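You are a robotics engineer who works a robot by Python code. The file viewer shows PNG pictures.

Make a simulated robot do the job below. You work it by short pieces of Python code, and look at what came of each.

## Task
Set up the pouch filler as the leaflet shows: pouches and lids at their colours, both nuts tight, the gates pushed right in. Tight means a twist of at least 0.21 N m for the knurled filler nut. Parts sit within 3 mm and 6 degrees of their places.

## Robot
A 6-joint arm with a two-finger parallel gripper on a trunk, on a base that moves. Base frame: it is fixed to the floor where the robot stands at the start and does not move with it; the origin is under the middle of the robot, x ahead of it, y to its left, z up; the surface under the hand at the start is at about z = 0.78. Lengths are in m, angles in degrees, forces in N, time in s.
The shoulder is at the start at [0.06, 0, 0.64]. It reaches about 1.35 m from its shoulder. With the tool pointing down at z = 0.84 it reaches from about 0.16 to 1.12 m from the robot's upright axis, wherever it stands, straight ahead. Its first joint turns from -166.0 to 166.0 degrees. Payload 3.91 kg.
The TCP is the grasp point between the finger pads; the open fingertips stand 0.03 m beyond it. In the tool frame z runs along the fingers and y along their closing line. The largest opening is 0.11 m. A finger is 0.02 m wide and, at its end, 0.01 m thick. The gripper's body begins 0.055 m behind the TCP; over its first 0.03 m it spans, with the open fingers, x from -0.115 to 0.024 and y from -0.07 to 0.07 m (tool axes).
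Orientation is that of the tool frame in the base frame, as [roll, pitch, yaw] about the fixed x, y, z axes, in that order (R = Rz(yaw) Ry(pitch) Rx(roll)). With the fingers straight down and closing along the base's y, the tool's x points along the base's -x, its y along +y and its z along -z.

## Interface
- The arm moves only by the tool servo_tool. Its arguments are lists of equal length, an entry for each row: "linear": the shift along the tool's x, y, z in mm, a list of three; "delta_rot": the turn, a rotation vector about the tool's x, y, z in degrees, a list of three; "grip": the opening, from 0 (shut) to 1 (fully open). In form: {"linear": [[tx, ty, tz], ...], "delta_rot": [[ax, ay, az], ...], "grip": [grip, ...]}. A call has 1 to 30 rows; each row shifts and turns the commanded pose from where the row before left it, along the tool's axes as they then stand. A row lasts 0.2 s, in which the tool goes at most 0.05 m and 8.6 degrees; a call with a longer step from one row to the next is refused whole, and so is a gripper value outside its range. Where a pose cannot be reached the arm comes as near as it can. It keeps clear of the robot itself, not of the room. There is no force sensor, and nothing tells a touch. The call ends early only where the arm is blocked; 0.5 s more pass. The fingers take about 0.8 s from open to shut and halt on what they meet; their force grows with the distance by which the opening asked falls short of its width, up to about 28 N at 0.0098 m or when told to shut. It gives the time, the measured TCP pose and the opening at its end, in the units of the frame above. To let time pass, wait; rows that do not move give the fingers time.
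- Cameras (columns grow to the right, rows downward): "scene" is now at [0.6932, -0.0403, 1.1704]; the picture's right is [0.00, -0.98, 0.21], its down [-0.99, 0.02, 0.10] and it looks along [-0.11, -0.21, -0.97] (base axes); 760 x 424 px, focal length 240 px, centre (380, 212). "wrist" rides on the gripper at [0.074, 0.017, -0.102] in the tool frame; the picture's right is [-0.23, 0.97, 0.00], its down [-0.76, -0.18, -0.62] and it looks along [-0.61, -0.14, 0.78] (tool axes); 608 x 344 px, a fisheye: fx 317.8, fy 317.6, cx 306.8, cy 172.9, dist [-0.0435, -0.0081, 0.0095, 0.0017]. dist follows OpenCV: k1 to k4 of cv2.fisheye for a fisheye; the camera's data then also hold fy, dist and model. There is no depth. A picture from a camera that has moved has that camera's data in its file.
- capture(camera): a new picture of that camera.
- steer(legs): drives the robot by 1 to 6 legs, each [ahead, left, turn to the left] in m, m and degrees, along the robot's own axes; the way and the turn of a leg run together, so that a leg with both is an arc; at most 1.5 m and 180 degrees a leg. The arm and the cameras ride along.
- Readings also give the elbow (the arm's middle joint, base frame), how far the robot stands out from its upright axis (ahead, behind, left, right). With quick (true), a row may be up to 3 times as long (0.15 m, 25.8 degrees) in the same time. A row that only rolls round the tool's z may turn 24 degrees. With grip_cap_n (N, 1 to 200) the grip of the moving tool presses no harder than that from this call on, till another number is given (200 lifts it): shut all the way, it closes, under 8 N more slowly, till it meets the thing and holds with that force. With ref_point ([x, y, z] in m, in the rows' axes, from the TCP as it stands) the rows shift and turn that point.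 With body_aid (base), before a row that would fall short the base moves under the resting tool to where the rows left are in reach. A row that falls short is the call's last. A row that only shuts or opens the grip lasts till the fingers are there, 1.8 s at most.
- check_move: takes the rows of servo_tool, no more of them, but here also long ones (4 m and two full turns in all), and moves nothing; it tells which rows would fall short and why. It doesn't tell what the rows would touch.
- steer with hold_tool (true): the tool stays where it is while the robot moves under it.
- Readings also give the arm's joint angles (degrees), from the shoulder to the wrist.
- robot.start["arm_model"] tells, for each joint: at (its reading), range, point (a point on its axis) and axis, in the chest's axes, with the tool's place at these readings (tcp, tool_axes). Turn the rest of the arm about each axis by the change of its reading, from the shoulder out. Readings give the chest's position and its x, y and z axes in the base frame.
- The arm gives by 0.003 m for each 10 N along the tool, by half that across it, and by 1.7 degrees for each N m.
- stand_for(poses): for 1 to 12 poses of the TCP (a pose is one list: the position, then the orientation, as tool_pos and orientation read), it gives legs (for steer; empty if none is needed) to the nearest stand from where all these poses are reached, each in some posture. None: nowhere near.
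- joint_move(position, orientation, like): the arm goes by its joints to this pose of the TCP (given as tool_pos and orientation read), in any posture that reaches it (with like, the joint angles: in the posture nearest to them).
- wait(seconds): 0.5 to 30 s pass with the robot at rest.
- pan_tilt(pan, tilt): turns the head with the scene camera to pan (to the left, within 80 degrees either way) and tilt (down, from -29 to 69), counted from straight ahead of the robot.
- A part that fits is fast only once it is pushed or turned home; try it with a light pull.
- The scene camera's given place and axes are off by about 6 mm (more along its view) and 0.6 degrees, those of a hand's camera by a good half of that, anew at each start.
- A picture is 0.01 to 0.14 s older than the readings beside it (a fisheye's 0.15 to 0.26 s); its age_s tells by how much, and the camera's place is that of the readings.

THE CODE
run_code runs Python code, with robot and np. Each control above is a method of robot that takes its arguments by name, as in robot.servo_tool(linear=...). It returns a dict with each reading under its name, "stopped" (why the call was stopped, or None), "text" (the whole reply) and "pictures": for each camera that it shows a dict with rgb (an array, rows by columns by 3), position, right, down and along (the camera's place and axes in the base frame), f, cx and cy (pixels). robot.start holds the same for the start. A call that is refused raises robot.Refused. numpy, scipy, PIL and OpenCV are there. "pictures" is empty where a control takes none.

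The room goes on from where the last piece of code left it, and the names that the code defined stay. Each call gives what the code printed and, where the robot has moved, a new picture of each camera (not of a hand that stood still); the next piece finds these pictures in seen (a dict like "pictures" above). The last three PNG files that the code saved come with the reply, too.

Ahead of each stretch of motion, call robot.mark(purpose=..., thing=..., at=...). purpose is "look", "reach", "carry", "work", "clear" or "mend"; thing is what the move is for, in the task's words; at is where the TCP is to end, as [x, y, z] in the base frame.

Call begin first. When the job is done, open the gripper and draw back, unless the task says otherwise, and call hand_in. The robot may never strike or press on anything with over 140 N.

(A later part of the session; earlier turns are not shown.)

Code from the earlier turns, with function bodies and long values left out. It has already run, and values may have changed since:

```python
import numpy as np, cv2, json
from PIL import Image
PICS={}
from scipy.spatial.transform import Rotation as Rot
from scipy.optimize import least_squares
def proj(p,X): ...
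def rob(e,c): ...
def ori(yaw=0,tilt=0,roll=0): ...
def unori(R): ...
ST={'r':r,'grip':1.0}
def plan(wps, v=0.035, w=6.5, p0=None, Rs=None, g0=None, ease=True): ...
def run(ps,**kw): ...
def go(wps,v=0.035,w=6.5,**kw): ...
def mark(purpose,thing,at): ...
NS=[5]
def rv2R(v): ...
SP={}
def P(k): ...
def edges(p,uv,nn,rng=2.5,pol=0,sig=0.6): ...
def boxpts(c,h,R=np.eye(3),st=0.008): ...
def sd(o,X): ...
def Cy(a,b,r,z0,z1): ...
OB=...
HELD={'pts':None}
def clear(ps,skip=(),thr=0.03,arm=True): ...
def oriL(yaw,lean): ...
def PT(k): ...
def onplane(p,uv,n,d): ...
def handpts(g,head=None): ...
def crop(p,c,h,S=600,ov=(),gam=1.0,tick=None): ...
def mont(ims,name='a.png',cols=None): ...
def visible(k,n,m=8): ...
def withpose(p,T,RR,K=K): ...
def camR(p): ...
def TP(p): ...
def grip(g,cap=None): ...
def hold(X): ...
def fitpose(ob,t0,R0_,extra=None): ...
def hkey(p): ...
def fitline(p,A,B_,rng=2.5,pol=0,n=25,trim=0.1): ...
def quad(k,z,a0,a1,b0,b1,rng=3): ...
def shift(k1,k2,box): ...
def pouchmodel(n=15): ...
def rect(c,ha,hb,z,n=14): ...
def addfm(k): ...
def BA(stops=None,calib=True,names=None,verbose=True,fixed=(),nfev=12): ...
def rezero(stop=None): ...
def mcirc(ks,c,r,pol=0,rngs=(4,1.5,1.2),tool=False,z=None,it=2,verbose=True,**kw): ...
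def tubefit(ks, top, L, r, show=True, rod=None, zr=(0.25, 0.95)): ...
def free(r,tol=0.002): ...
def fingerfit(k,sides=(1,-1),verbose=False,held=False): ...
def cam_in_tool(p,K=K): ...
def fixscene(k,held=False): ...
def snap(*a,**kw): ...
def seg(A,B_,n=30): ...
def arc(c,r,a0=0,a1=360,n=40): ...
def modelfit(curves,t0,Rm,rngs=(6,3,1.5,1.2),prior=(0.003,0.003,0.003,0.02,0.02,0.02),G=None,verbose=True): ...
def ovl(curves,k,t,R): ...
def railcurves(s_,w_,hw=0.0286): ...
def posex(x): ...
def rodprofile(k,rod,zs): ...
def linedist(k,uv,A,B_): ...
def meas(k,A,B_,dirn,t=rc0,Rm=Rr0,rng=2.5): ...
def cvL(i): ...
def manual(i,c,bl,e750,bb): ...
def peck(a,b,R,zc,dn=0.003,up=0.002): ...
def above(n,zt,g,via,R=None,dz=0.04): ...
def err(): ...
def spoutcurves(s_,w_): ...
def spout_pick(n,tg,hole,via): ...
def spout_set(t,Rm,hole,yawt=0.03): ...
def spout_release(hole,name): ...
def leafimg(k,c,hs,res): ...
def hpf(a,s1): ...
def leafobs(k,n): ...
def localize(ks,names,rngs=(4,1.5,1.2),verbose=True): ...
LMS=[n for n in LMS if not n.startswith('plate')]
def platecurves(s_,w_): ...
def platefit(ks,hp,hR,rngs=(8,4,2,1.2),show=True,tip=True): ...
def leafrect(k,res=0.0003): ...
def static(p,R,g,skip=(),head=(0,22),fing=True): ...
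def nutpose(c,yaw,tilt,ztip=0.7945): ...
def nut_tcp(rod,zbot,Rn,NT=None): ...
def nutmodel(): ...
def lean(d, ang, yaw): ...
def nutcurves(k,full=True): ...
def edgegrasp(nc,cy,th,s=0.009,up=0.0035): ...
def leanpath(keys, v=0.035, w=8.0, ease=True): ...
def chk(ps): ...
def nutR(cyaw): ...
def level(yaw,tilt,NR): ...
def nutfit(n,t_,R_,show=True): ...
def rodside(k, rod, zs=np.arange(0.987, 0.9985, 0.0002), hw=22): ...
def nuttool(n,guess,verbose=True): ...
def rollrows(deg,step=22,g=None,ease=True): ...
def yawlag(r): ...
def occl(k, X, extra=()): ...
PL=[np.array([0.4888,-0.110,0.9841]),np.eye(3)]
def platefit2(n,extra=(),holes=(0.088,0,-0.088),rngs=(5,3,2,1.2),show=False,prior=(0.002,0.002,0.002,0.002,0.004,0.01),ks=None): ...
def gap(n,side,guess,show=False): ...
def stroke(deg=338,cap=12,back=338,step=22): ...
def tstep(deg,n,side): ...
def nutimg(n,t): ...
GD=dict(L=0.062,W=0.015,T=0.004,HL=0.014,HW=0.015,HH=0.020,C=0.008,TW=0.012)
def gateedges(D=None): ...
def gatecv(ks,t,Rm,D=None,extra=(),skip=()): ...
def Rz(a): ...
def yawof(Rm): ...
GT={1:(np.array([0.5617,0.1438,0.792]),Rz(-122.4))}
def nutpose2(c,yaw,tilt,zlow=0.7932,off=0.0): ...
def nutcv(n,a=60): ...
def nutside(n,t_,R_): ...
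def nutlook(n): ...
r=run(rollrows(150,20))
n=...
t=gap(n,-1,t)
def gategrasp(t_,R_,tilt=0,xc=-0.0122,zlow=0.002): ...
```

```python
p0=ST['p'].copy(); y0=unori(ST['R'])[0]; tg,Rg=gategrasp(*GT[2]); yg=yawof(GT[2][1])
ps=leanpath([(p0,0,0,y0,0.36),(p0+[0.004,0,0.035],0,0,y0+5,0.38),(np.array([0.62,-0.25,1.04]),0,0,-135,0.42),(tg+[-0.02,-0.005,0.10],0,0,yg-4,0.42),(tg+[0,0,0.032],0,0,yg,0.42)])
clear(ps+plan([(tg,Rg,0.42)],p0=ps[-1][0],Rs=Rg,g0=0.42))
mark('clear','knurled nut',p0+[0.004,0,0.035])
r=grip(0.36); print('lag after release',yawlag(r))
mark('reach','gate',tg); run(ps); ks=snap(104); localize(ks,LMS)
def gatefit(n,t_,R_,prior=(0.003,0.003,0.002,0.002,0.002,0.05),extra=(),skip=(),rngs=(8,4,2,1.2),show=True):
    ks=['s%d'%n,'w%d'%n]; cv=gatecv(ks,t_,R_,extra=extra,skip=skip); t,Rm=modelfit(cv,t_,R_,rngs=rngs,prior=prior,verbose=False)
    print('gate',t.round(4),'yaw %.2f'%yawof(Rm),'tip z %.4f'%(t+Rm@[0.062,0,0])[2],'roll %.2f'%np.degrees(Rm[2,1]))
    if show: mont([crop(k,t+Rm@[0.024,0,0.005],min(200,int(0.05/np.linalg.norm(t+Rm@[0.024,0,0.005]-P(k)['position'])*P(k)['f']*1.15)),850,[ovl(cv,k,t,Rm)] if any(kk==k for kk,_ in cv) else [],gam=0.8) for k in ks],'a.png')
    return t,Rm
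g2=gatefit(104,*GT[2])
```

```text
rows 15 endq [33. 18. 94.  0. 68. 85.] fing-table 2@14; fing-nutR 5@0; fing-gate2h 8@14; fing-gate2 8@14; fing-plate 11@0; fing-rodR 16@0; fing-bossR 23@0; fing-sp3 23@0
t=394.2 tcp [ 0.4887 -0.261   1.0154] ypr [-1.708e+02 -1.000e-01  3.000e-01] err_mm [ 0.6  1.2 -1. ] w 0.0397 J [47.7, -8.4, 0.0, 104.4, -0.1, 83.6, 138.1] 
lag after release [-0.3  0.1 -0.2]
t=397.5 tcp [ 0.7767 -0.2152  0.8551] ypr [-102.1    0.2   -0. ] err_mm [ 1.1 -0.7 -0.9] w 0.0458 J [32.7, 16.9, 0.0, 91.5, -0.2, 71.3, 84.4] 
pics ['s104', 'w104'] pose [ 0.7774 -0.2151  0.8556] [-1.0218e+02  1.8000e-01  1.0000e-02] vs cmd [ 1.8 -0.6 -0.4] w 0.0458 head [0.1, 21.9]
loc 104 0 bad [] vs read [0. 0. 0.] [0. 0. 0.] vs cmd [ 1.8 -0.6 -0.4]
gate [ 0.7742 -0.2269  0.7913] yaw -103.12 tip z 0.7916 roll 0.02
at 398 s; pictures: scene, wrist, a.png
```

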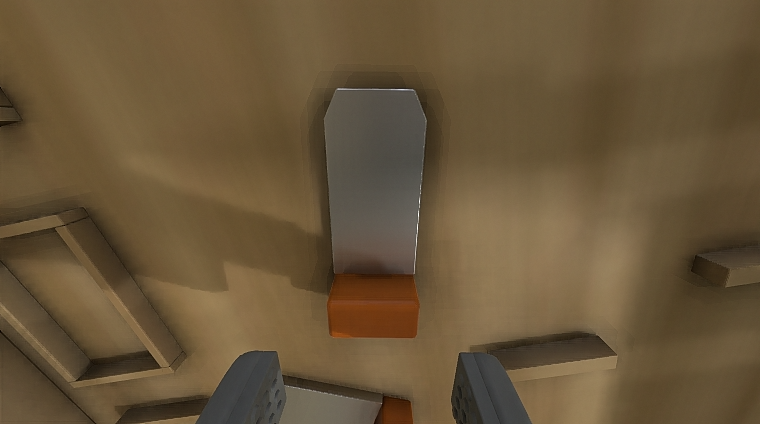

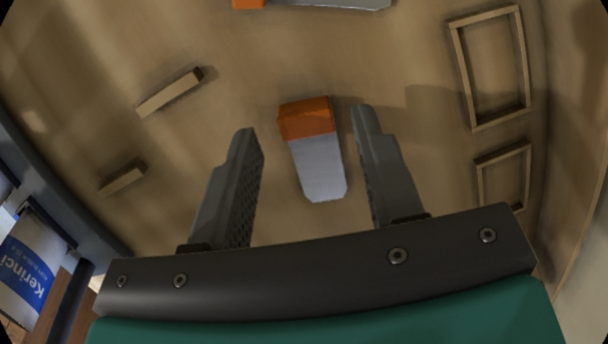

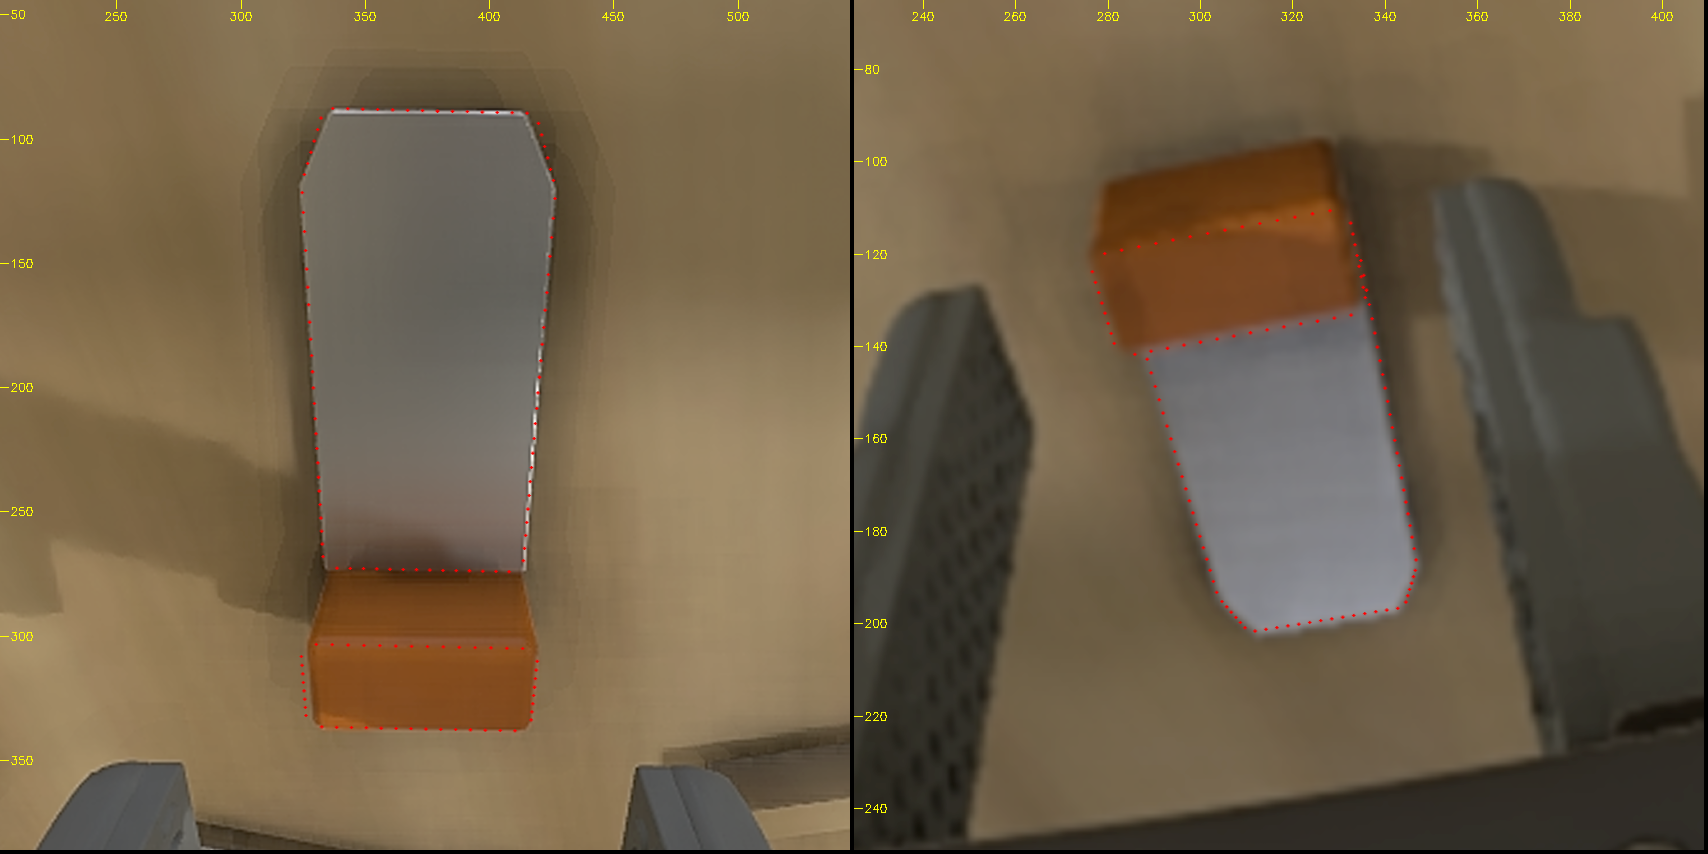

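```python
GD['TW']=0.0115
def gate_take(g,fit,tilt=0,n=None,xc=-0.0125):
    e=err(); tg,Rg=gategrasp(*fit,tilt,xc=xc); dy=unori(ST['R'])[0]-unori(SP[NS[0]][1])[0]; Rg=Rz(dy)@Rg; print('err',(e*1000).round(1),round(dy,2))
    mark('reach','gate',tg); go([(tg-e+[0,0,0.012],Rg,0.40),(tg-e,Rg,0.39,0.008)],v=0.018)
    grip(0,200); OB.pop('gate%d'%g); OB.pop('gate%dh'%g)
    return (fit[0]-tg)@gategrasp(*fit,tilt,xc=xc)[1],gategrasp(*fit,tilt,xc=xc)[1].T@fit[1]
GP,GR=gate_take(2,g2)
HELD['pts']=np.vstack([GP+boxpts([0.031,0,0.002],[0.031,0.015,0.002])@GR.T,GP+boxpts([-0.007,0,0.01],[0.007,0.015,0.01])@GR.T])
PL[0]=np.array([0.4894,-0.1105,0.9839]); PL[1]=Rz(-0.07)
def gatepose(b,back,dz=0.001,yaw=0):
    # TCP pose that puts the gate's handle face 'back' in front of the plate's front edge
    Rw=PL[1]@Rz(yaw); j=PL[0]+PL[1]@np.array([-0.024-back,b,-0.016+dz]); R=Rw@GR.T; return j-R@GP,R
hv,Rh=gatepose(-0.088,0.072); print(hv,unori(Rh)); p0=ST['p'].copy(); y0=unori(ST['R'])[0]
ps=leanpath([(p0,0,0,y0,0),(p0+[-0.003,0,0.04],0,0,y0+3,0),(np.array([0.66,-0.21,1.02]),0,0,-62,0),(np.array([0.50,-0.2,1.065]),0,0,-22,0),(hv+[0.002,0,0.05],0,0,-2,0),(hv+[0,0,0.012],0,0,0,0)],v=0.035,w=7.5)
ps+=plan([(hv,Rh,0)],p0=ps[-1][0],Rs=ps[-1][1],g0=0,v=0.012)
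clear(ps); chk(ps)
```

```text
err [ 1.8 -0.6 -0.4] -0.25
t=399.2 tcp [ 0.775  -0.2135  0.825 ] ypr [-103.3   -0.     0. ] err_mm [-0.3  0.7  1.3] w 0.0428 J [32.6, 17.6, 0.0, 94.0, -0.1, 68.2, 85.7] 
t=400.6 tcp [ 0.7753 -0.2134  0.8255] ypr [-1.033e+02 -0.000e+00  1.000e-01] err_mm [0.1 0.8 1.8] w 0.0288 J [32.6, 17.6, 0.0, 94.0, -0.1, 68.2, 85.6] 
[ 0.38091708 -0.19835932  1.00089974] [-0.07006507 -0.23777254 -0.01568079]
rows 19 endq [ 48. -20. 116.  -0.  85. -33.] held-table 8@0; held-rail 9@18; held-plate 10@17; fing-table 10@0; held-sp3 10@18
every row is in reach
at 401 s; pictures: scene, wrist
```

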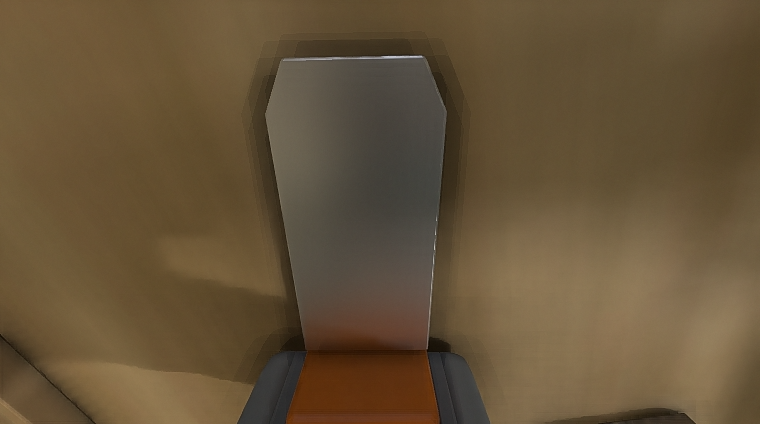

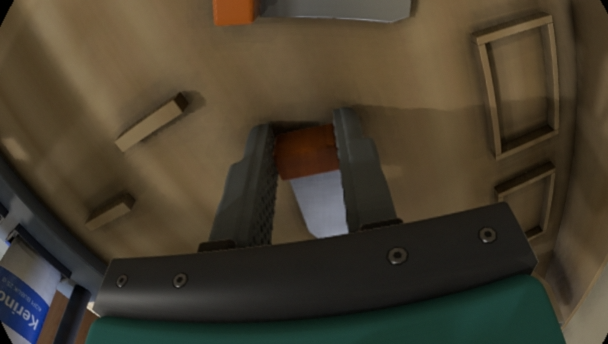

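```python
ks=snap(105); P(ks[0])
def gatehand(n,show=True,extra=(),prior=(0.002,0.001,0.002,0.02,0.02,0.05),rngs=(10,5,2.5,1.2),skip=('hb','ht')):
    T,R=SP[n]; t,Rm=gatefit(n,T+R@GP,R@GR,prior=prior,extra=extra,show=show,skip=skip,rngs=rngs)
    gp,gr=(t-T)@R,R.T@Rm; print('in hand',(gp*1000).round(2),'tip',((gp+gr@[0.062,0,0])*1000).round(2),'rot',np.degrees(Rot.from_matrix(ori(0)@gr).as_rotvec()).round(2)); return gp,gr
gp,gr=gatehand(105)
```

```text
pics ['s105', 'w105'] pose [ 0.7769 -0.214   0.8247] [-1.0333e+02  3.0000e-02  3.0000e-02] vs cmd [1.6 0.2 1.1] w 0.0288 head [0.1, 21.9]
gate [ 0.7741 -0.2267  0.7931] yaw -102.29 tip z 0.7932 roll -0.20
in hand [-13.     0.23  31.68] tip [-74.99   1.35  31.56] rot [-0.23 -0.11  1.04]
at 401 s; pictures: scene, wrist, a.png
```

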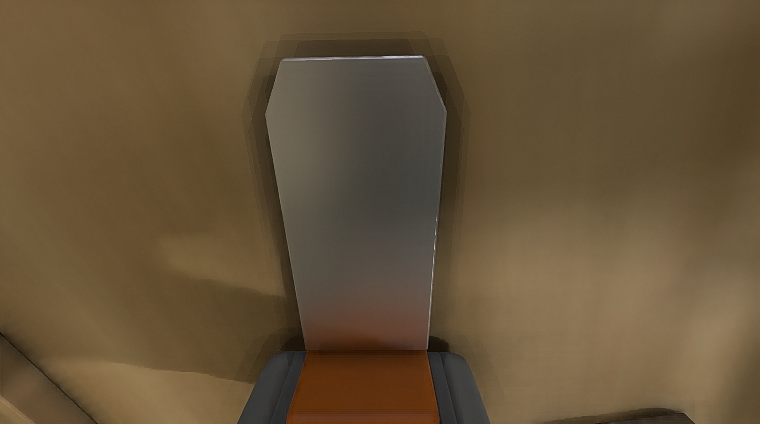

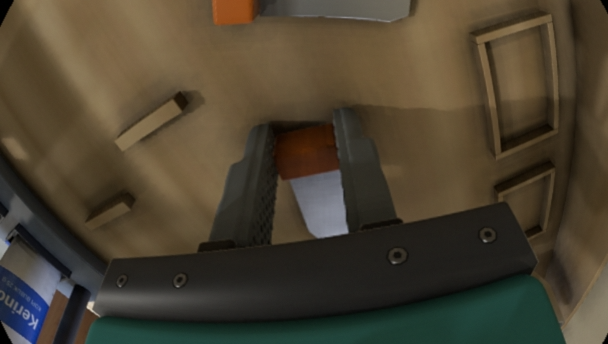

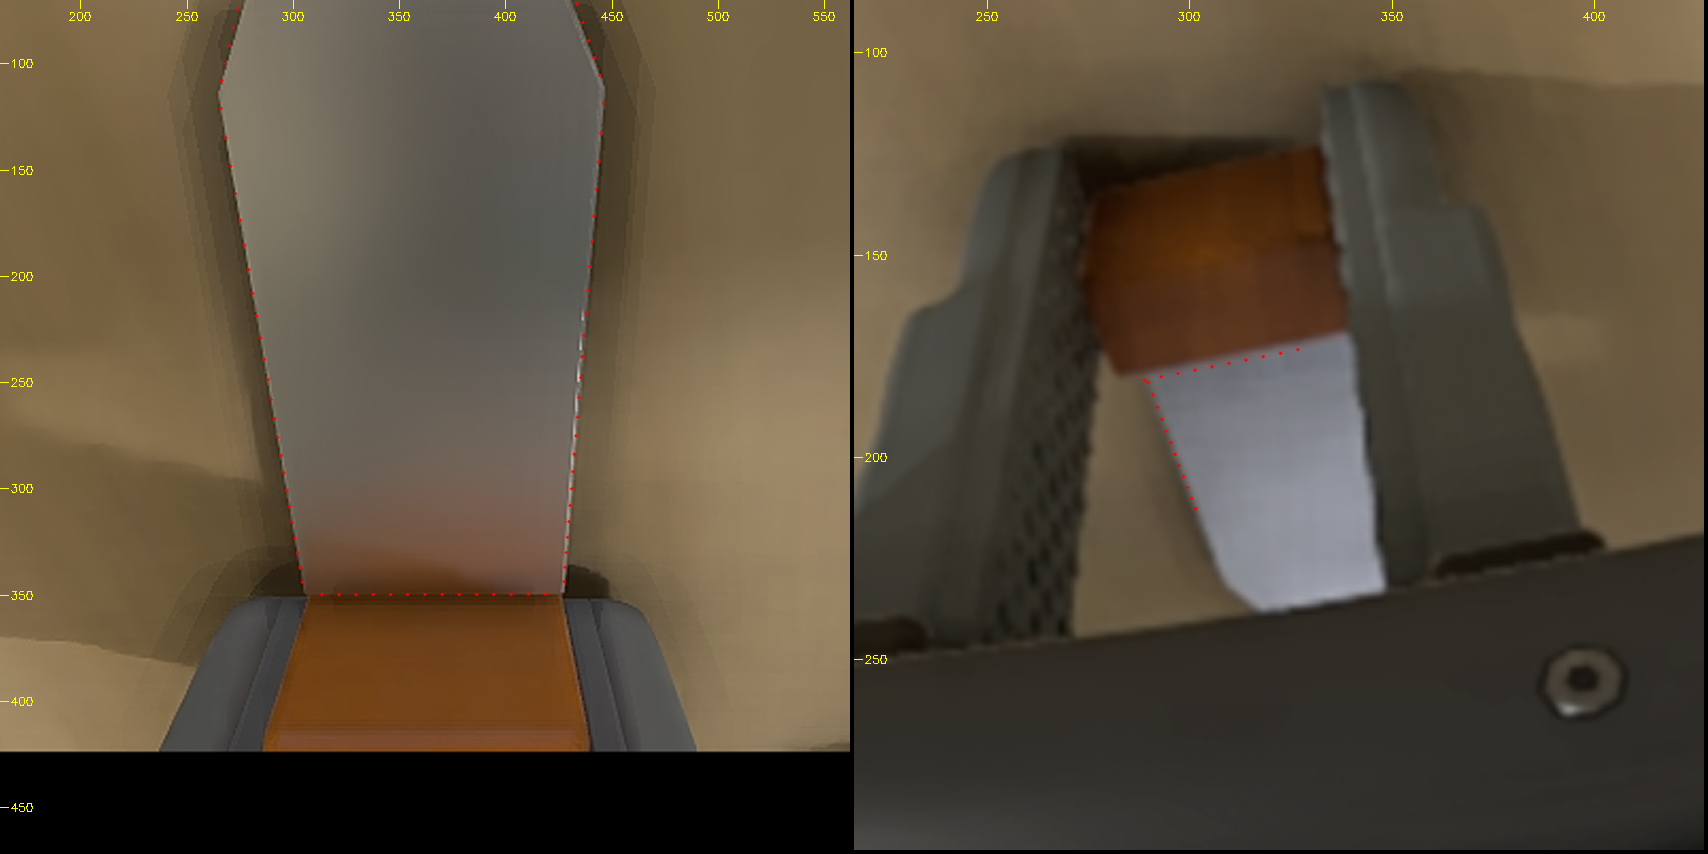

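```python
ims=[]
for n in(84,86):
    t_,R_=gatefit(n,*GT[3],show=False,skip=('hb','ht','hf'))
    ims+=[crop('s%d'%n,t_+R_@[0.028,0,0.003],(200,90),1200,[ovl(gatecv(['s%d'%n],t_,R_),'s%d'%n,t_,R_),t_+seg([0,-0.015,0],[0.054,-0.015,0])[0]@R_.T],gam=0.8),crop('w%d'%n,t_+R_@[0.028,0,0.003],(70,63),600,[ovl(gatecv(['w%d'%n],t_,R_),'w%d'%n,t_,R_)],gam=0.8)]
Image.fromarray(np.vstack([np.hstack([ims[0],ims[1]]),np.hstack([ims[2],ims[3]])])).save('a.png')
```

```text
gate [ 0.7917 -0.1409  0.7929] yaw -27.42 tip z 0.7929 roll 0.06
Traceback (most recent call last):
  File "code177", line 3, in <module>
    t_,R_=gatefit(n,*GT[3],show=False,skip=('hb','ht','hf'))
          ~~~~~~~^^^^^^^^^^^^^^^^^^^^^^^^^^^^^^^^^^^^^^^^^^^
  File "code174", line 8, in gatefit
    ks=['s%d'%n,'w%d'%n]; cv=gatecv(ks,t_,R_,extra=extra,skip=skip); t,Rm=modelfit(cv,t_,R_,rngs=rngs,prior=prior,verbose=False)
                             ~~~~~~^^^^^^^^^^^^^^^^^^^^^^^^^^^^^^^^
  File "code157", line 15, in gatecv
    ok=~occl(k,t+X@Rm.T,[hb]+list(extra))
        ~~~~^^^^^^^^^^^^^^^^^^^^^^^^^^^^^
  File "code147", line 3, in occl
    pic=PICS[k]; T,R=SP[pic['stop']]; p=P(k); w=pic['w']/2
                     ~~^^^^^^^^^^^^^
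KeyError: 86
at 401 s; pictures: none, as the robot has not moved
```

```python
for k in PICS: P(k)
ims=[]
for n in(84,86):
    t_,R_=gatefit(n,*GT[3],show=False,skip=('hb','ht','hf'))
    ims+=[crop('s%d'%n,t_+R_@[0.028,0,0.003],(200,90),1200,[ovl(gatecv(['s%d'%n],t_,R_),'s%d'%n,t_,R_),t_+seg([0,-0.015,0],[0.054,-0.015,0])[0]@R_.T],gam=0.8),crop('w%d'%n,t_+R_@[0.028,0,0.003],(70,63),600,[t_+np.vstack([e[1][0] for e in gateedges()])@R_.T],gam=0.8)]
Image.fromarray(np.vstack([np.hstack([ims[0],ims[1]]),np.hstack([ims[2],ims[3]])])).save('a.png')
```

```text
gate [ 0.7917 -0.1409  0.7929] yaw -27.42 tip z 0.7929 roll 0.06
gate [ 0.7922 -0.1411  0.7932] yaw -27.49 tip z 0.7934 roll -0.07
at 401 s; pictures: a.png
```

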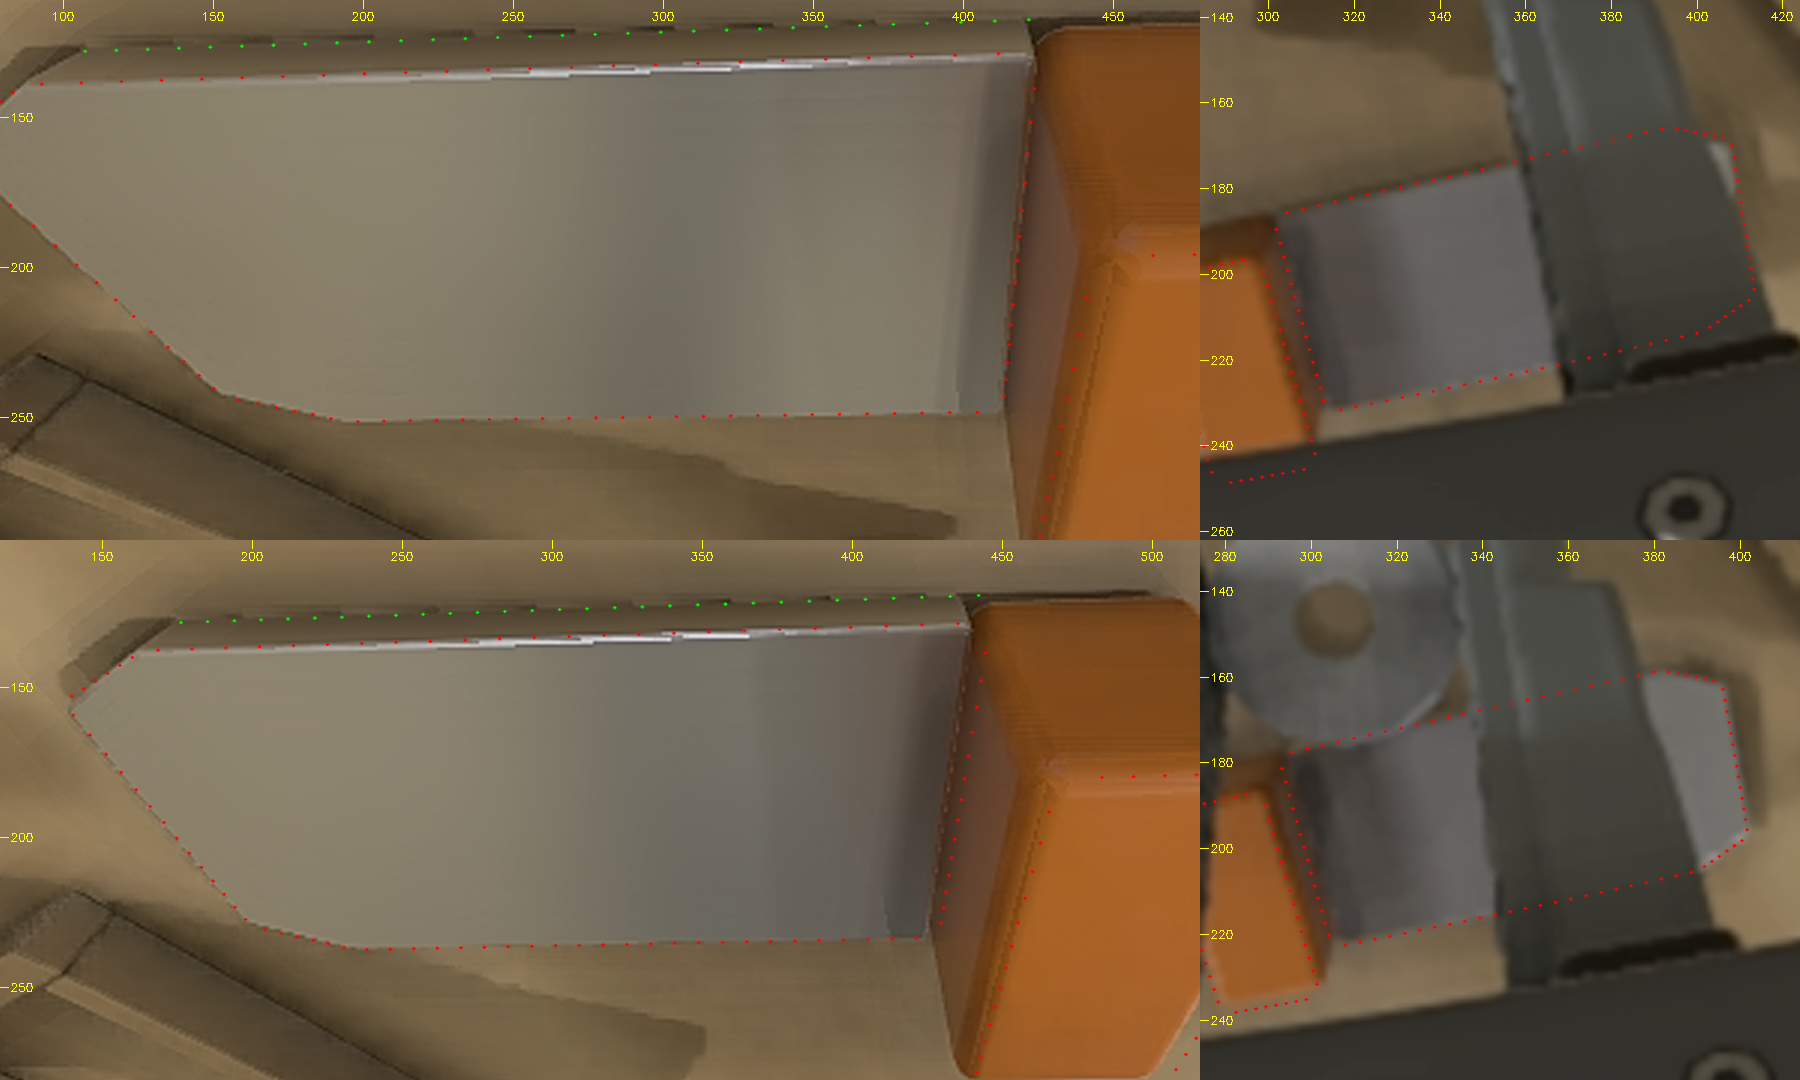

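```python
sets={84:GT[3],86:GT[3],104:g2,105:(SP[105][0]+SP[105][1]@gp,SP[105][1]@gr)}
for n in(84,86): sets[n]=gatefit(n,*GT[3],show=False,skip=('hb','ht','hf'))
D=dict(GD)
def bl_edges(D):
    E=[e for e in gateedges(D) if e[0] in('bl','ch','tip','j')]
    return E
x=np.array([D['W'],D['L'],D['C'],D['TW'],0.0045]+[0]*16,float)
def unp(x):
    D=dict(GD,W=x[0],L=x[1],C=x[2],TW=x[3]); S={n:(sets[n][0]+x[5+4*i:8+4*i],Rz(np.degrees(x[8+4*i]))@Rz(yawof(sets[n][1]))) for i,n in enumerate(sets)}; return D,S
def allE(D,x,n,k):
    E=[e[1] for e in bl_edges(D)]
    if k in('s84','s86'): E.append(seg([0.004,-D['W'],0.004-x[4]],[0.05,-D['W'],0.004-x[4]],24))
    return np.vstack([e[0] for e in E]),np.vstack([e[1] for e in E])
for rng in(3,2,1.2):
    D,S=unp(x); ms=[]
    for n in sets:
        t_,R_=S[n]; hb=('box',t_+R_@np.array([-0.007,0,0.01]),np.array([0.0068,0.015,0.0105]),R_)
        for k in('s%d'%n,'w%d'%n):
            X,Tn=allE(D,x,n,k); Xw=t_+X@R_.T; p=P(k); vis=~occl(k,Xw,[hb] if k[0]=='w' else []); uv=proj(p,Xw); ut=proj(p,Xw+Tn@R_.T*1e-4)-uv; nn=np.stack([ut[:,1],-ut[:,0]],-1); nn/=np.linalg.norm(nn,axis=1,keepdims=True)
            off,st=edges(p,uv,nn,rng); ok=vis&(st>2); ms.append((n,k,p,ok,(uv+off[:,None]*nn)[ok],nn[ok]))
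    def f(x,raw=False):
        D,S=unp(x); e=[np.sum((proj(p,S[n][0]+allE(D,x,n,k)[0][ok]@S[n][1].T)-m)*nn,1) for n,k,p,ok,m,nn in ms]
        return e if raw else np.concatenate([rob(q,0.5) for q in e])
    x=least_squares(f,x,x_scale=0.001).x
print((x[:5]*1000).round(2)); D,S=unp(x)
for n in S: print(n,S[n][0].round(4),round(yawof(S[n][1]),2),'top z %.4f'%(S[n][0][2]+0.004))
print([(m[1],len(e),round(float(np.median(abs(e))),2)) for m,e in zip(ms,f(x,True))])
```

```text
gate [ 0.7917 -0.1409  0.7929] yaw -27.42 tip z 0.7929 roll 0.06
gate [ 0.7922 -0.1411  0.7932] yaw -27.49 tip z 0.7934 roll -0.07
[14.9  61.41  7.87 10.93  4.18]
84 [ 0.7916 -0.1411  0.7932] -27.48 top z 0.7972
86 [ 0.7924 -0.1415  0.7936] -27.49 top z 0.7976
104 [ 0.7738 -0.2274  0.7924] -102.66 top z 0.7964
105 [ 0.7739 -0.2272  0.7935] -102.26 top z 0.7975
[('s84', 108, 0.22), ('w84', 12, 0.16), ('s86', 106, 0.3), ('w86', 8, 0.59), ('s104', 88, 0.15), ('w104', 64, 0.17), ('s105', 88, 0.15), ('w105', 10, 0.23)]
at 401 s; pictures: none, as the robot has not moved
```

```python
GD.update(W=0.0149,L=0.0614,C=0.0079,TW=0.0109,T=0.005)
GP,GR=gp,gr; GP,GR=gatehand(105,show=False)
hv,Rh=gatepose(-0.088,0.072,dz=0.0005); yh=unori(Rh)[0]; print(hv,unori(Rh)); p0=ST['p'].copy(); y0=unori(ST['R'])[0]
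ps=leanpath([(p0,0,0,y0,0),(p0+[-0.003,0,0.04],0,0,y0+3,0),(np.array([0.66,-0.21,1.02]),0,0,-62,0),(np.array([0.50,-0.2,1.065]),0,0,-22,0),(hv+[-0.001,0,0.045],0,0,yh-1,0),(hv+[-0.002,0,0.012],0,0,yh,0)],v=0.035,w=7.5)
ps+=plan([(hv,Rh,0)],p0=ps[-1][0],Rs=ps[-1][1],g0=0,v=0.012)
clear(ps)
mark('carry','gate',hv); run(ps); ks=snap(106); localize(ks,LMS)
```

```text
gate [ 0.7739 -0.2272  0.7925] yaw -102.26 tip z 0.7925 roll -0.27
in hand [-13.54   0.18  32.26] tip [-75.53   1.33  32.26] rot [-0.3   0.    1.06]
[ 0.37975194 -0.19846274  1.00065423] [-1.13419064 -0.0012668   0.30144113]
rows 20 endq [ 49. -20. 116.   0.  85. -33.] held-table 8@0; held-rail 9@19; fing-table 10@0; held-plate 11@19; held-sp3 11@19
t=406.5 tcp [ 0.3805 -0.1997  1.0002] ypr [-0.9 -0.   0.3] err_mm [ 0.8 -1.2 -0.5] w 0.0289 J [48.8, -20.3, 0.0, 115.8, 0.3, 84.6, -33.0] 
pics ['s106', 'w106'] pose [ 0.3804 -0.1988  1.    ] [-0.95  0.    0.29] vs cmd [ 0.6 -0.3 -0.6] w 0.0289 head [0.1, 21.9]
loc 106 3 bad [] vs read [-0.1  0.1 -0.1] [-0.    0.01  0.01] vs cmd [ 0.5 -0.2 -0.7]
at 407 s; pictures: scene, wrist
```

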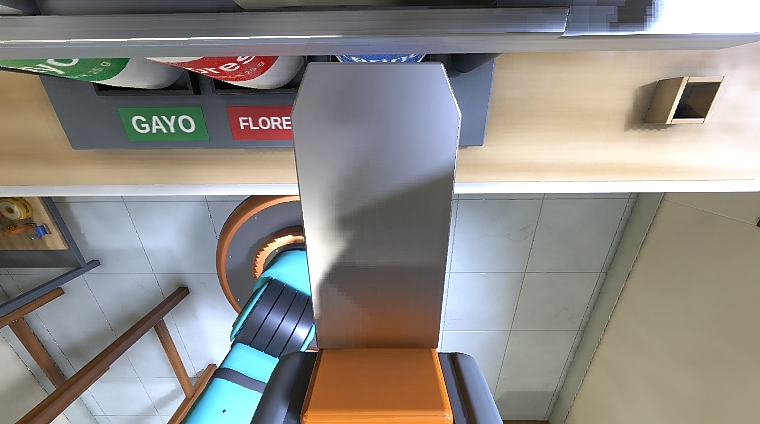

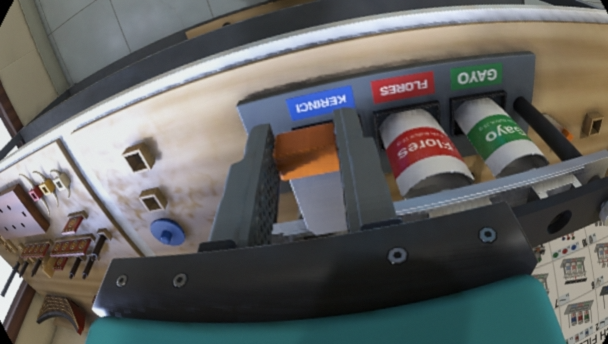

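```python
GP,GR=gatehand(106,show=False)
T,R=SP[106]; t_,R_=T+R@GP,R@GR
tp,Rp=platefit2(106,[Cy(0.4892,0.0416,0.0145,0.984,1.0),Cy(0.4888,-0.263,0.0145,0.984,1.0)],show=True)
def chan(b): return [seg([-0.024,b+s_*0.0155,-0.016],[-0.024,b+s_*0.0155,-0.010],8) for s_ in(1,-1)]+[seg([-0.024,b+s_*0.024,-0.026],[-0.024,b+s_*0.024,-0.010],12) for s_ in(1,-1)]+[seg([-0.024,b-0.0155,-0.016],[-0.024,b+0.0155,-0.016],20),seg([-0.024,b-0.024,-0.026],[-0.024,b+0.024,-0.026],20),seg([-0.024,b-0.03,-0.01],[-0.024,b+0.03,-0.01],20)]
ch=PL[0]+np.vstack([c[0] for b in(0.088,0,-0.088) for c in chan(b)])@PL[1].T
mont([crop('s106',(380,50),(200,60),1400,[ch,ovl(gatecv(['s106'],t_,R_),'s106',t_,R_)],gam=0.8),crop('w106',(440,205),(170,55),1400,[ch],gam=0.7)],'a.png',1)
```

```text
gate [ 0.3935 -0.1987  0.9671] yaw -0.34 tip z 0.9649 roll -0.18
in hand [-13.24   0.07  32.83] tip [-75.2    0.7   34.98] rot [-0.49  1.98  0.59]
fit dx [-0.17  0.4   0.39] [ 0.   -0.    0.01] [('w106', 14, 0.0, 0.07), ('w106', 5, -0.1, 0.06)]
plate [ 0.4892 -0.1101  0.9843] [ 0.   -0.   -0.06] holeL [0.4894 0.042  0.9843] holeR [ 0.4891 -0.2622  0.9843]
Traceback (most recent call last):
  File "code181", line 3, in <module>
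    tp,Rp=platefit2(106,[Cy(0.4892,0.0416,0.0145,0.984,1.0),Cy(0.4888,-0.263,0.0145,0.984,1.0)],show=True)
          ~~~~~~~~~^^^^^^^^^^^^^^^^^^^^^^^^^^^^^^^^^^^^^^^^^^^^^^^^^^^^^^^^^^^^^^^^^^^^^^^^^^^^^^^^^^^^^^^
  File "code147", line 20, in platefit2
    if show: mont([crop(k,np.array(PICS[k]['rgb'].shape[1::-1])//2,(PICS[k]['rgb'].shape[1]//2,PICS[k]['rgb'].shape[0]//2),900,[ovl(cv,k,t,Rm)],gam=0.7) for k in ks or ['s%d'%n,'w%d'%n]],'b.png')
                                                                                                                                ~~~^^^^^^^^^^^
  File "code72", line 19, in ovl
    def ovl(curves,k,t,R): return t+np.vstack([c[0] for kk,c in curves if kk==k])@R.T
                                    ~~~~~~~~~^^^^^^^^^^^^^^^^^^^^^^^^^^^^^^^^^^^^
ValueError: need at least one array to concatenate
at 407 s; pictures: none, as the robot has not moved
```

```python
def chan(b): return [seg([-0.024,b+s_*0.0155,-0.016],[-0.024,b+s_*0.0155,-0.010],8) for s_ in(1,-1)]+[seg([-0.024,b+s_*0.024,-0.026],[-0.024,b+s_*0.024,-0.010],12) for s_ in(1,-1)]+[seg([-0.024,b-0.0155,-0.016],[-0.024,b+0.0155,-0.016],20),seg([-0.024,b-0.024,-0.026],[-0.024,b+0.024,-0.026],20),seg([-0.024,b-0.03,-0.01],[-0.024,b+0.03,-0.01],20)]
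ch=PL[0]+np.vstack([c[0] for b in(0.088,0,-0.088) for c in chan(b)])@PL[1].T
ge=t_+np.vstack([e[1][0] for e in gateedges()])@R_.T
mont([crop('s106',(380,212),(130,212),560,[ch,ge],gam=0.8),crop('w106',(430,180),(175,75),1250,[ch,ge],gam=0.7)],'a.png',2)
```

```text
at 407 s; pictures: none, as the robot has not moved
```

View a.png

```text
The path a.png is not an absolute path, it should start with `/`. Maybe you meant /a.png?
```

```python
def side(ims,name='a.png'):
    H=max(i.shape[0] for i in ims); Image.fromarray(np.hstack([np.pad(i,((0,H-i.shape[0]),(0,4),(0,0))) for i in ims])).save(name)
side([crop('s106',(380,212),(130,212),560,[ch,ge],gam=0.8),crop('w106',(430,180),(175,75),1230,[ch,ge],gam=0.7)])
```

```text
at 407 s; pictures: a.png
```

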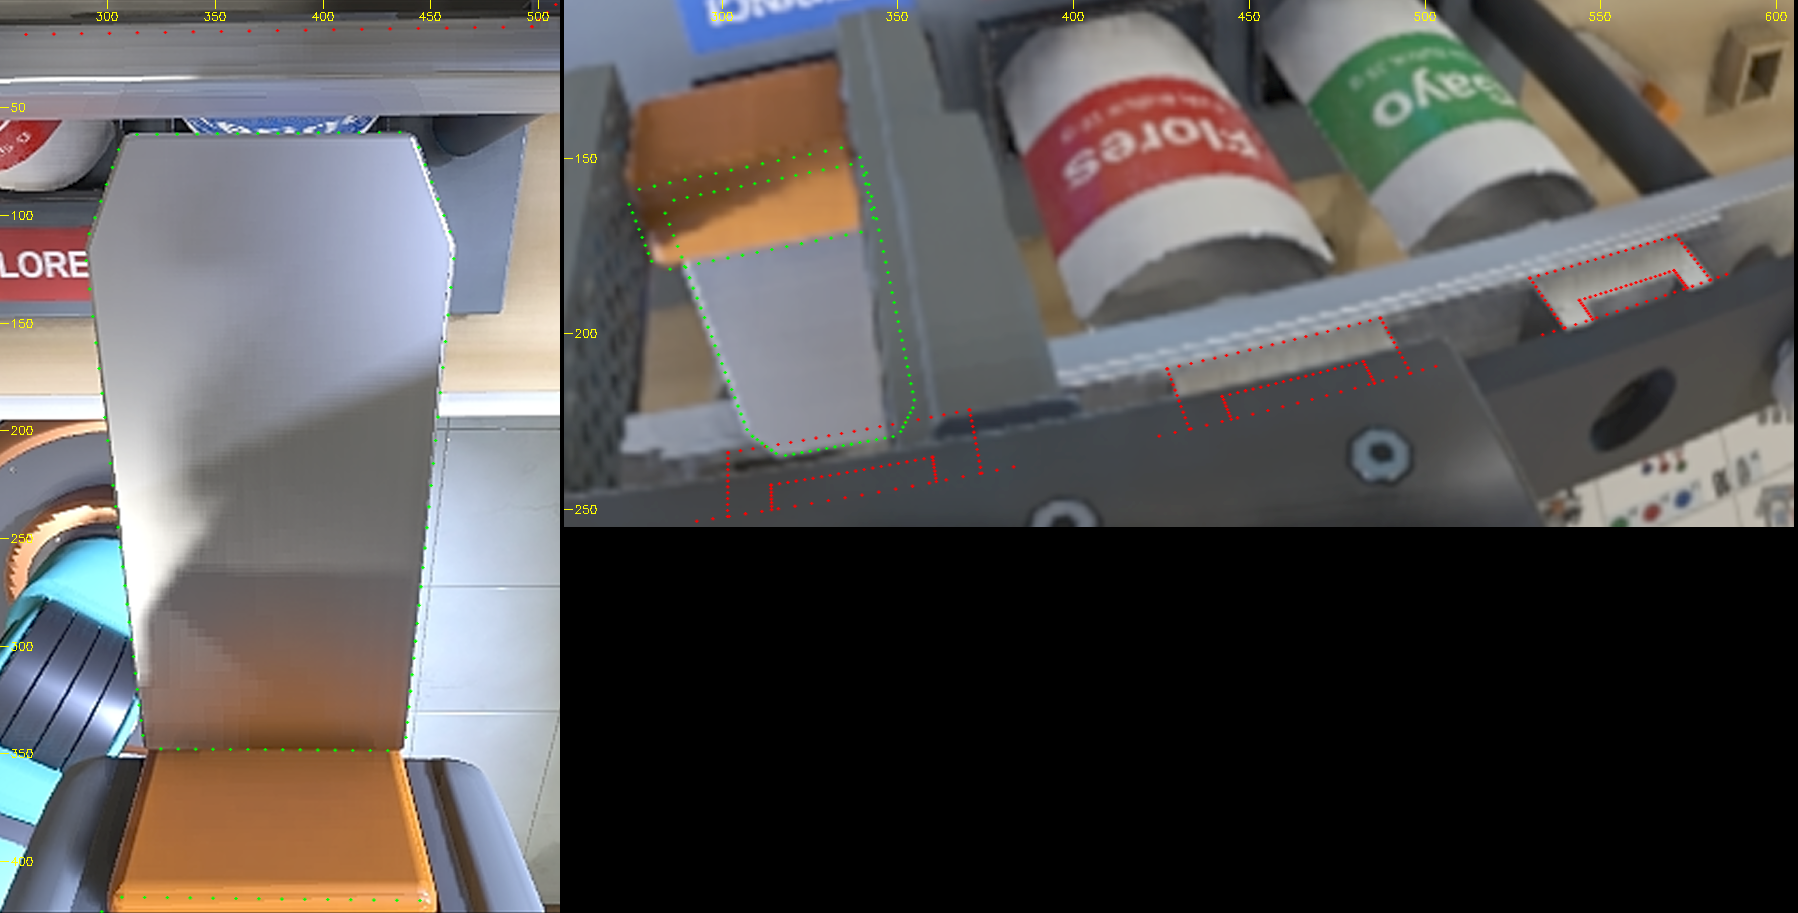

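```python
PL[0]=np.array([0.4892,-0.1103,0.9842]); PL[1]=Rz(-0.06)
def aim(b,back,dz=0.0005,pitch=0):
    # command that cancels the last measured pose error
    p,R=gatepose(b,back,dz); T,Rm=SP[NS[0]]; dR=ST['R']@Rm.T
    return p-(T-ST['p']),dR@R
pa,Ra=aim(-0.088,0.0644); print(pa-ST['p'],unori(Ra))
mark('work','gate',gatepose(-0.088,0)[0])
go([(pa,Ra,0)],v=0.003,w=1)
ks=snap(107); localize(ks,LMS)
def showgate(n,tp=None,Rp=None):
    T,R=SP[n]; tp,Rp=(PL if tp is None else (tp,Rp))
    ch=tp+np.vstack([c[0] for b in(0.088,0,-0.088) for c in chan(b)]+[seg([-0.024,0.17,0],[-0.024,-0.17,0],170)[0]])@Rp.T; ge=T+(GP+np.vstack([e[1][0] for e in gateedges()])@GR.T)@R.T
    mont([crop('s%d'%n,(380,70),(200,70),1400,[ch,ge],gam=0.8),crop('w%d'%n,(350,195),(250,65),1400,[ch,ge],gam=0.7)],'a.png',1)
GP,GR=gatehand(107,show=False); showgate(107)
```

```text
[0.00607736 0.00030703 0.00112767] [-0.856958    1.98259797  0.50699781]
t=408.1 tcp [ 0.3849 -0.1998  1.0017] ypr [-0.9  2.2  0.2] err_mm [-0.9 -1.7 -0.1] w 0.0289 J [49.0, -20.5, 0.0, 115.8, 1.5, 83.0, -33.3] 
pics ['s107', 'w107'] pose [ 0.3856 -0.1989  1.0015] [-0.93  2.25  0.26] vs cmd [-0.2 -0.8 -0.3] w 0.0289 head [0.1, 21.9]
loc 107 3 bad [] vs read [0.2 0.1 0.2] [ 0.03 -0.02 -0.  ] vs cmd [-0.  -0.6 -0.1]
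gate [ 0.4    -0.1988  0.9692] yaw -0.45 tip z 0.9696 roll 1.10
in hand [-12.89   0.05  33.01] tip [-74.86   0.56  35.04] rot [0.83 1.87 0.46]
at 409 s; pictures: scene, wrist, a.png
```

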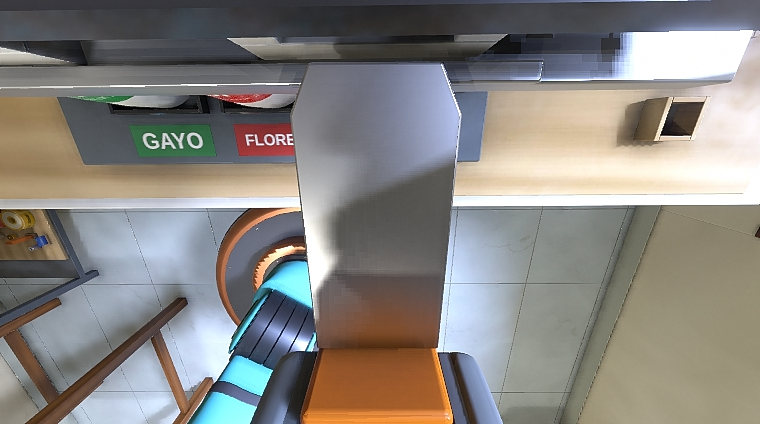

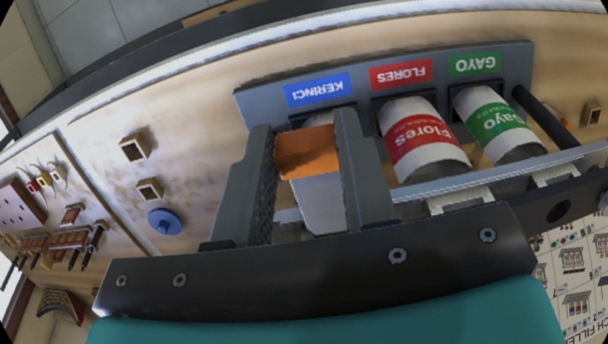

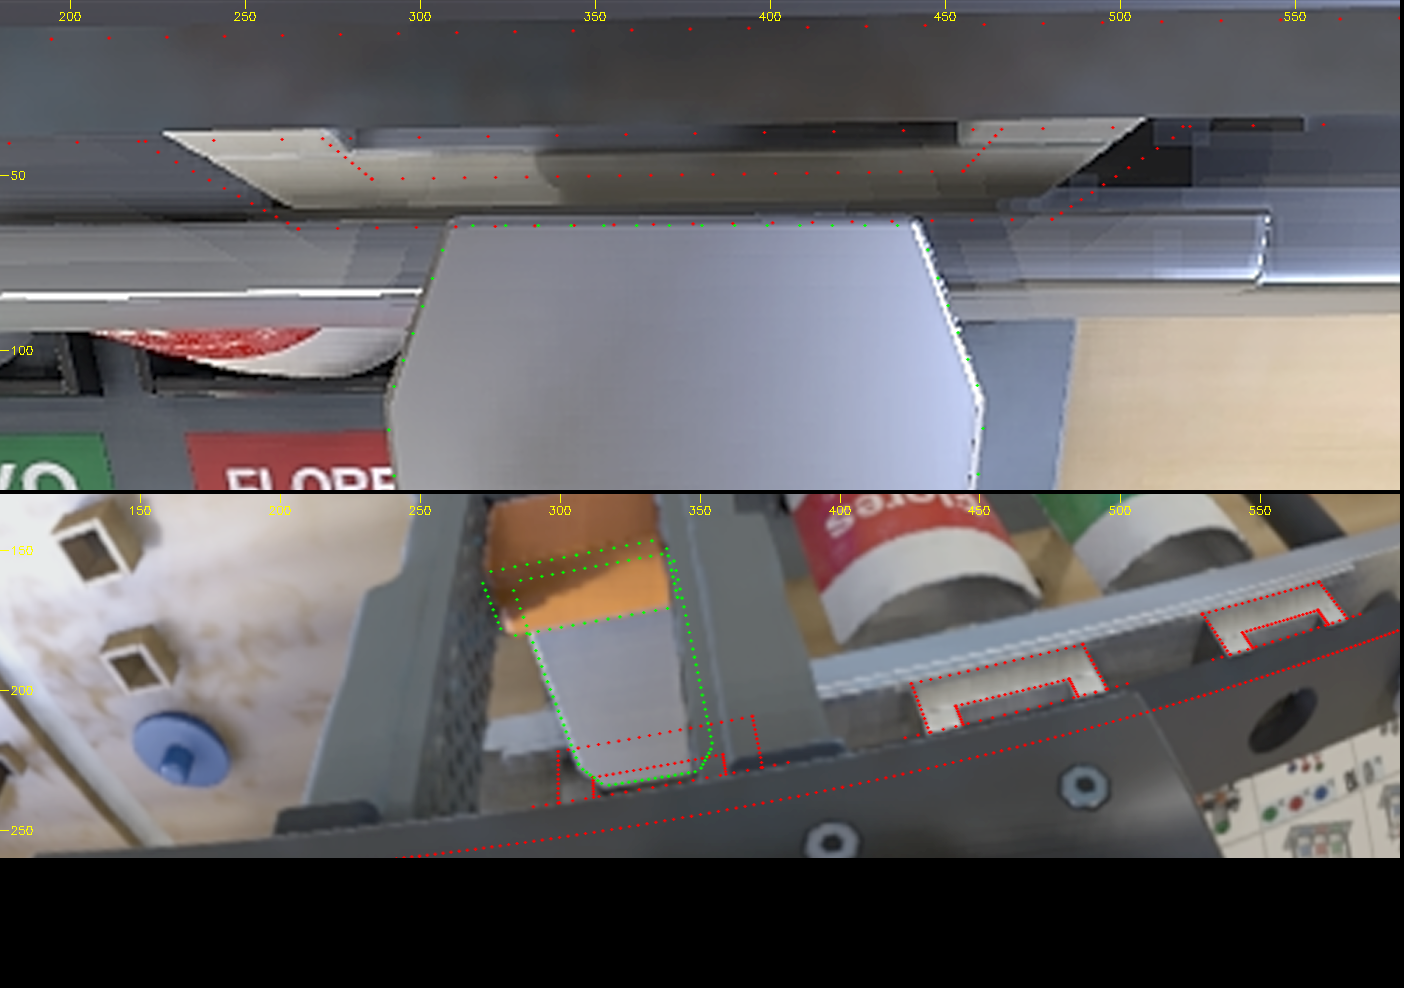

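```python
def spoutfront(cw=0.0155,fw=0.024):
    return [seg([-0.024,s_*fw,-0.0255],[-0.024,s_*fw,-0.0135],14) for s_ in(1,-1)]+[seg([-0.024,-cw+0.002,-0.016],[-0.024,cw-0.002,-0.016],20),seg([-0.024,-fw+0.002,-0.026],[-0.024,fw-0.002,-0.026],20)]+[seg([-0.024,s_*cw,-0.0157],[-0.024,s_*cw,-0.0135],5) for s_ in(1,-1)]
SPO={0.088:np.zeros(3),0:np.zeros(3),-0.088:np.array([0.0012,0.001,0.])}   # da, db, yaw of each spout against the plate
def gatesolid(n):
    T,R=SP[n]; return [('box',T+R@(GP+GR@[0.031,0,0.0025]),np.array([0.031,0.015,0.0025]),R@GR),('box',T+R@(GP+GR@[-0.007,0,0.01]),np.array([0.007,0.015,0.01]),R@GR)]
def frontfit(n,rngs=(5,3,2,1.2),extra=None,show=True,bs=(0.088,0,-0.088),plateedges=True):
    ks=['s%d'%n,'w%d'%n]; extra=gatesolid(n) if extra is None else extra
    x=np.concatenate([np.zeros(6)]+[SPO[b] for b in bs]); x0=x.copy()
    items=[(i,X,Tn) for i,b in enumerate(bs) for X,Tn in spoutfront()]+([(-1,*seg([-0.024,0.165,z],[-0.024,-0.165,z],110)) for z in(0,-0.01)] if plateedges else [])
    def W(x,i,X):
        if i>=0: s_=x[6+3*i:9+3*i]; X=X@Rz(np.degrees(s_[2])).T+[s_[0],bs[i]+s_[1],0]
        return PL[0]+x[:3]+X@(rv2R(x[3:6])@PL[1]).T
    for rng in rngs:
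        ms=[]
        for k in ks:
            p=P(k)
            for i,X,Tn in items:
                Xw=W(x,i,X); ok=~occl(k,Xw,extra)
                if ok.sum()<3: continue
                uv=proj(p,Xw); ut=proj(p,W(x,i,X+Tn*1e-4))-uv; nn=np.stack([ut[:,1],-ut[:,0]],-1); nn/=np.linalg.norm(nn,axis=1,keepdims=True)
                off,st=edges(p,uv,nn,rng); ok&=st>2
                if ok.sum()>=3: ms.append((k,p,i,X[ok],(uv+off[:,None]*nn)[ok],nn[ok]))
        def f(x,raw=False):
            e=[np.sum((proj(p,W(x,i,X))-m)*nn,1) for k,p,i,X,m,nn in ms]
            return e if raw else np.concatenate([rob(q,max(0.4,rng/4))/0.7 for q in e]+[x[:3]/0.001,x[3:6]/[0.0015,0.003,0.002],((x-x0)[6:].reshape(-1,3)/[0.001,0.001,0.02]).ravel()])
        x=least_squares(f,x,x_scale=0.001).x
    print('plate d',(x[:3]*1000).round(2),np.degrees(x[3:6]).round(2),'spouts',{b:((x[6+3*i:8+3*i]*1000).round(2).tolist(),round(np.degrees(x[8+3*i]),2)) for i,b in enumerate(bs)})
    if show:
        print([(m[0][0],m[2],len(e),round(float(np.median(e)),1)) for m,e in zip(ms,f(x,True))])
        pts=np.vstack([W(x,i,X) for i,X,Tn in items]); T,R=SP[n]; ge=T+(GP+np.vstack([e[1][0] for e in gateedges()])@GR.T)@R.T
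        Image.fromarray(np.vstack([crop(ks[0],(380,60),(200,60),1600,[pts,ge],gam=0.8),crop(ks[1],(350,195),(250,65),1600,[pts,ge],gam=0.7)])).save('a.png')
    return x,W
x,W=frontfit(107)
def rel(n,x,W,i):
    T,R=SP[n]; o=W(x,i,np.array([[-0.024,0,-0.016]]))[0]; A=(W(x,i,np.eye(3))-W(x,i,np.zeros((1,3)))).T
    tip=(T+R@(GP+GR@[GD['L'],0,0])-o)@A; j=(T+R@GP-o)@A; ang=np.degrees(Rot.from_matrix(A.T@R@GR).as_rotvec())
    print('tip vs mouth',(tip*1000).round(2),'junction',(j*1000).round(2),'ang',ang.round(2)); return o,A
o,A=rel(107,x,W,2)
```

```text
plate d [ 0.53 -0.13 -0.51] [0.02 0.03 0.  ] spouts {0.088: ([-0.76, -0.25], np.float64(0.16)), 0: ([0.08, 0.18], np.float64(-0.27)), -0.088: ([0.77, 0.93], np.float64(-0.86))}
[('s', 1, 14, -0.0), ('s', 1, 8, 0.0), ('s', 2, 14, 0.1), ('s', 2, 14, -0.0), ('s', 2, 20, -0.2), ('s', 2, 5, -0.0), ('s', 2, 4, 0.0), ('s', -1, 13, -0.1), ('s', -1, 38, 0.0), ('w', 0, 14, 0.0), ('w', 0, 12, 0.2), ('w', 0, 11, 1.1), ('w', 0, 20, -0.1), ('w', 0, 5, -0.2), ('w', 0, 5, -0.5), ('w', -1, 25, 0.0), ('w', -1, 28, -0.0)]
tip vs mouth [-4.97 -2.24  1.91] junction [-66.37  -2.74   1.46] ang [ 1.08 -0.42  0.47]
at 409 s; pictures: a.png
```

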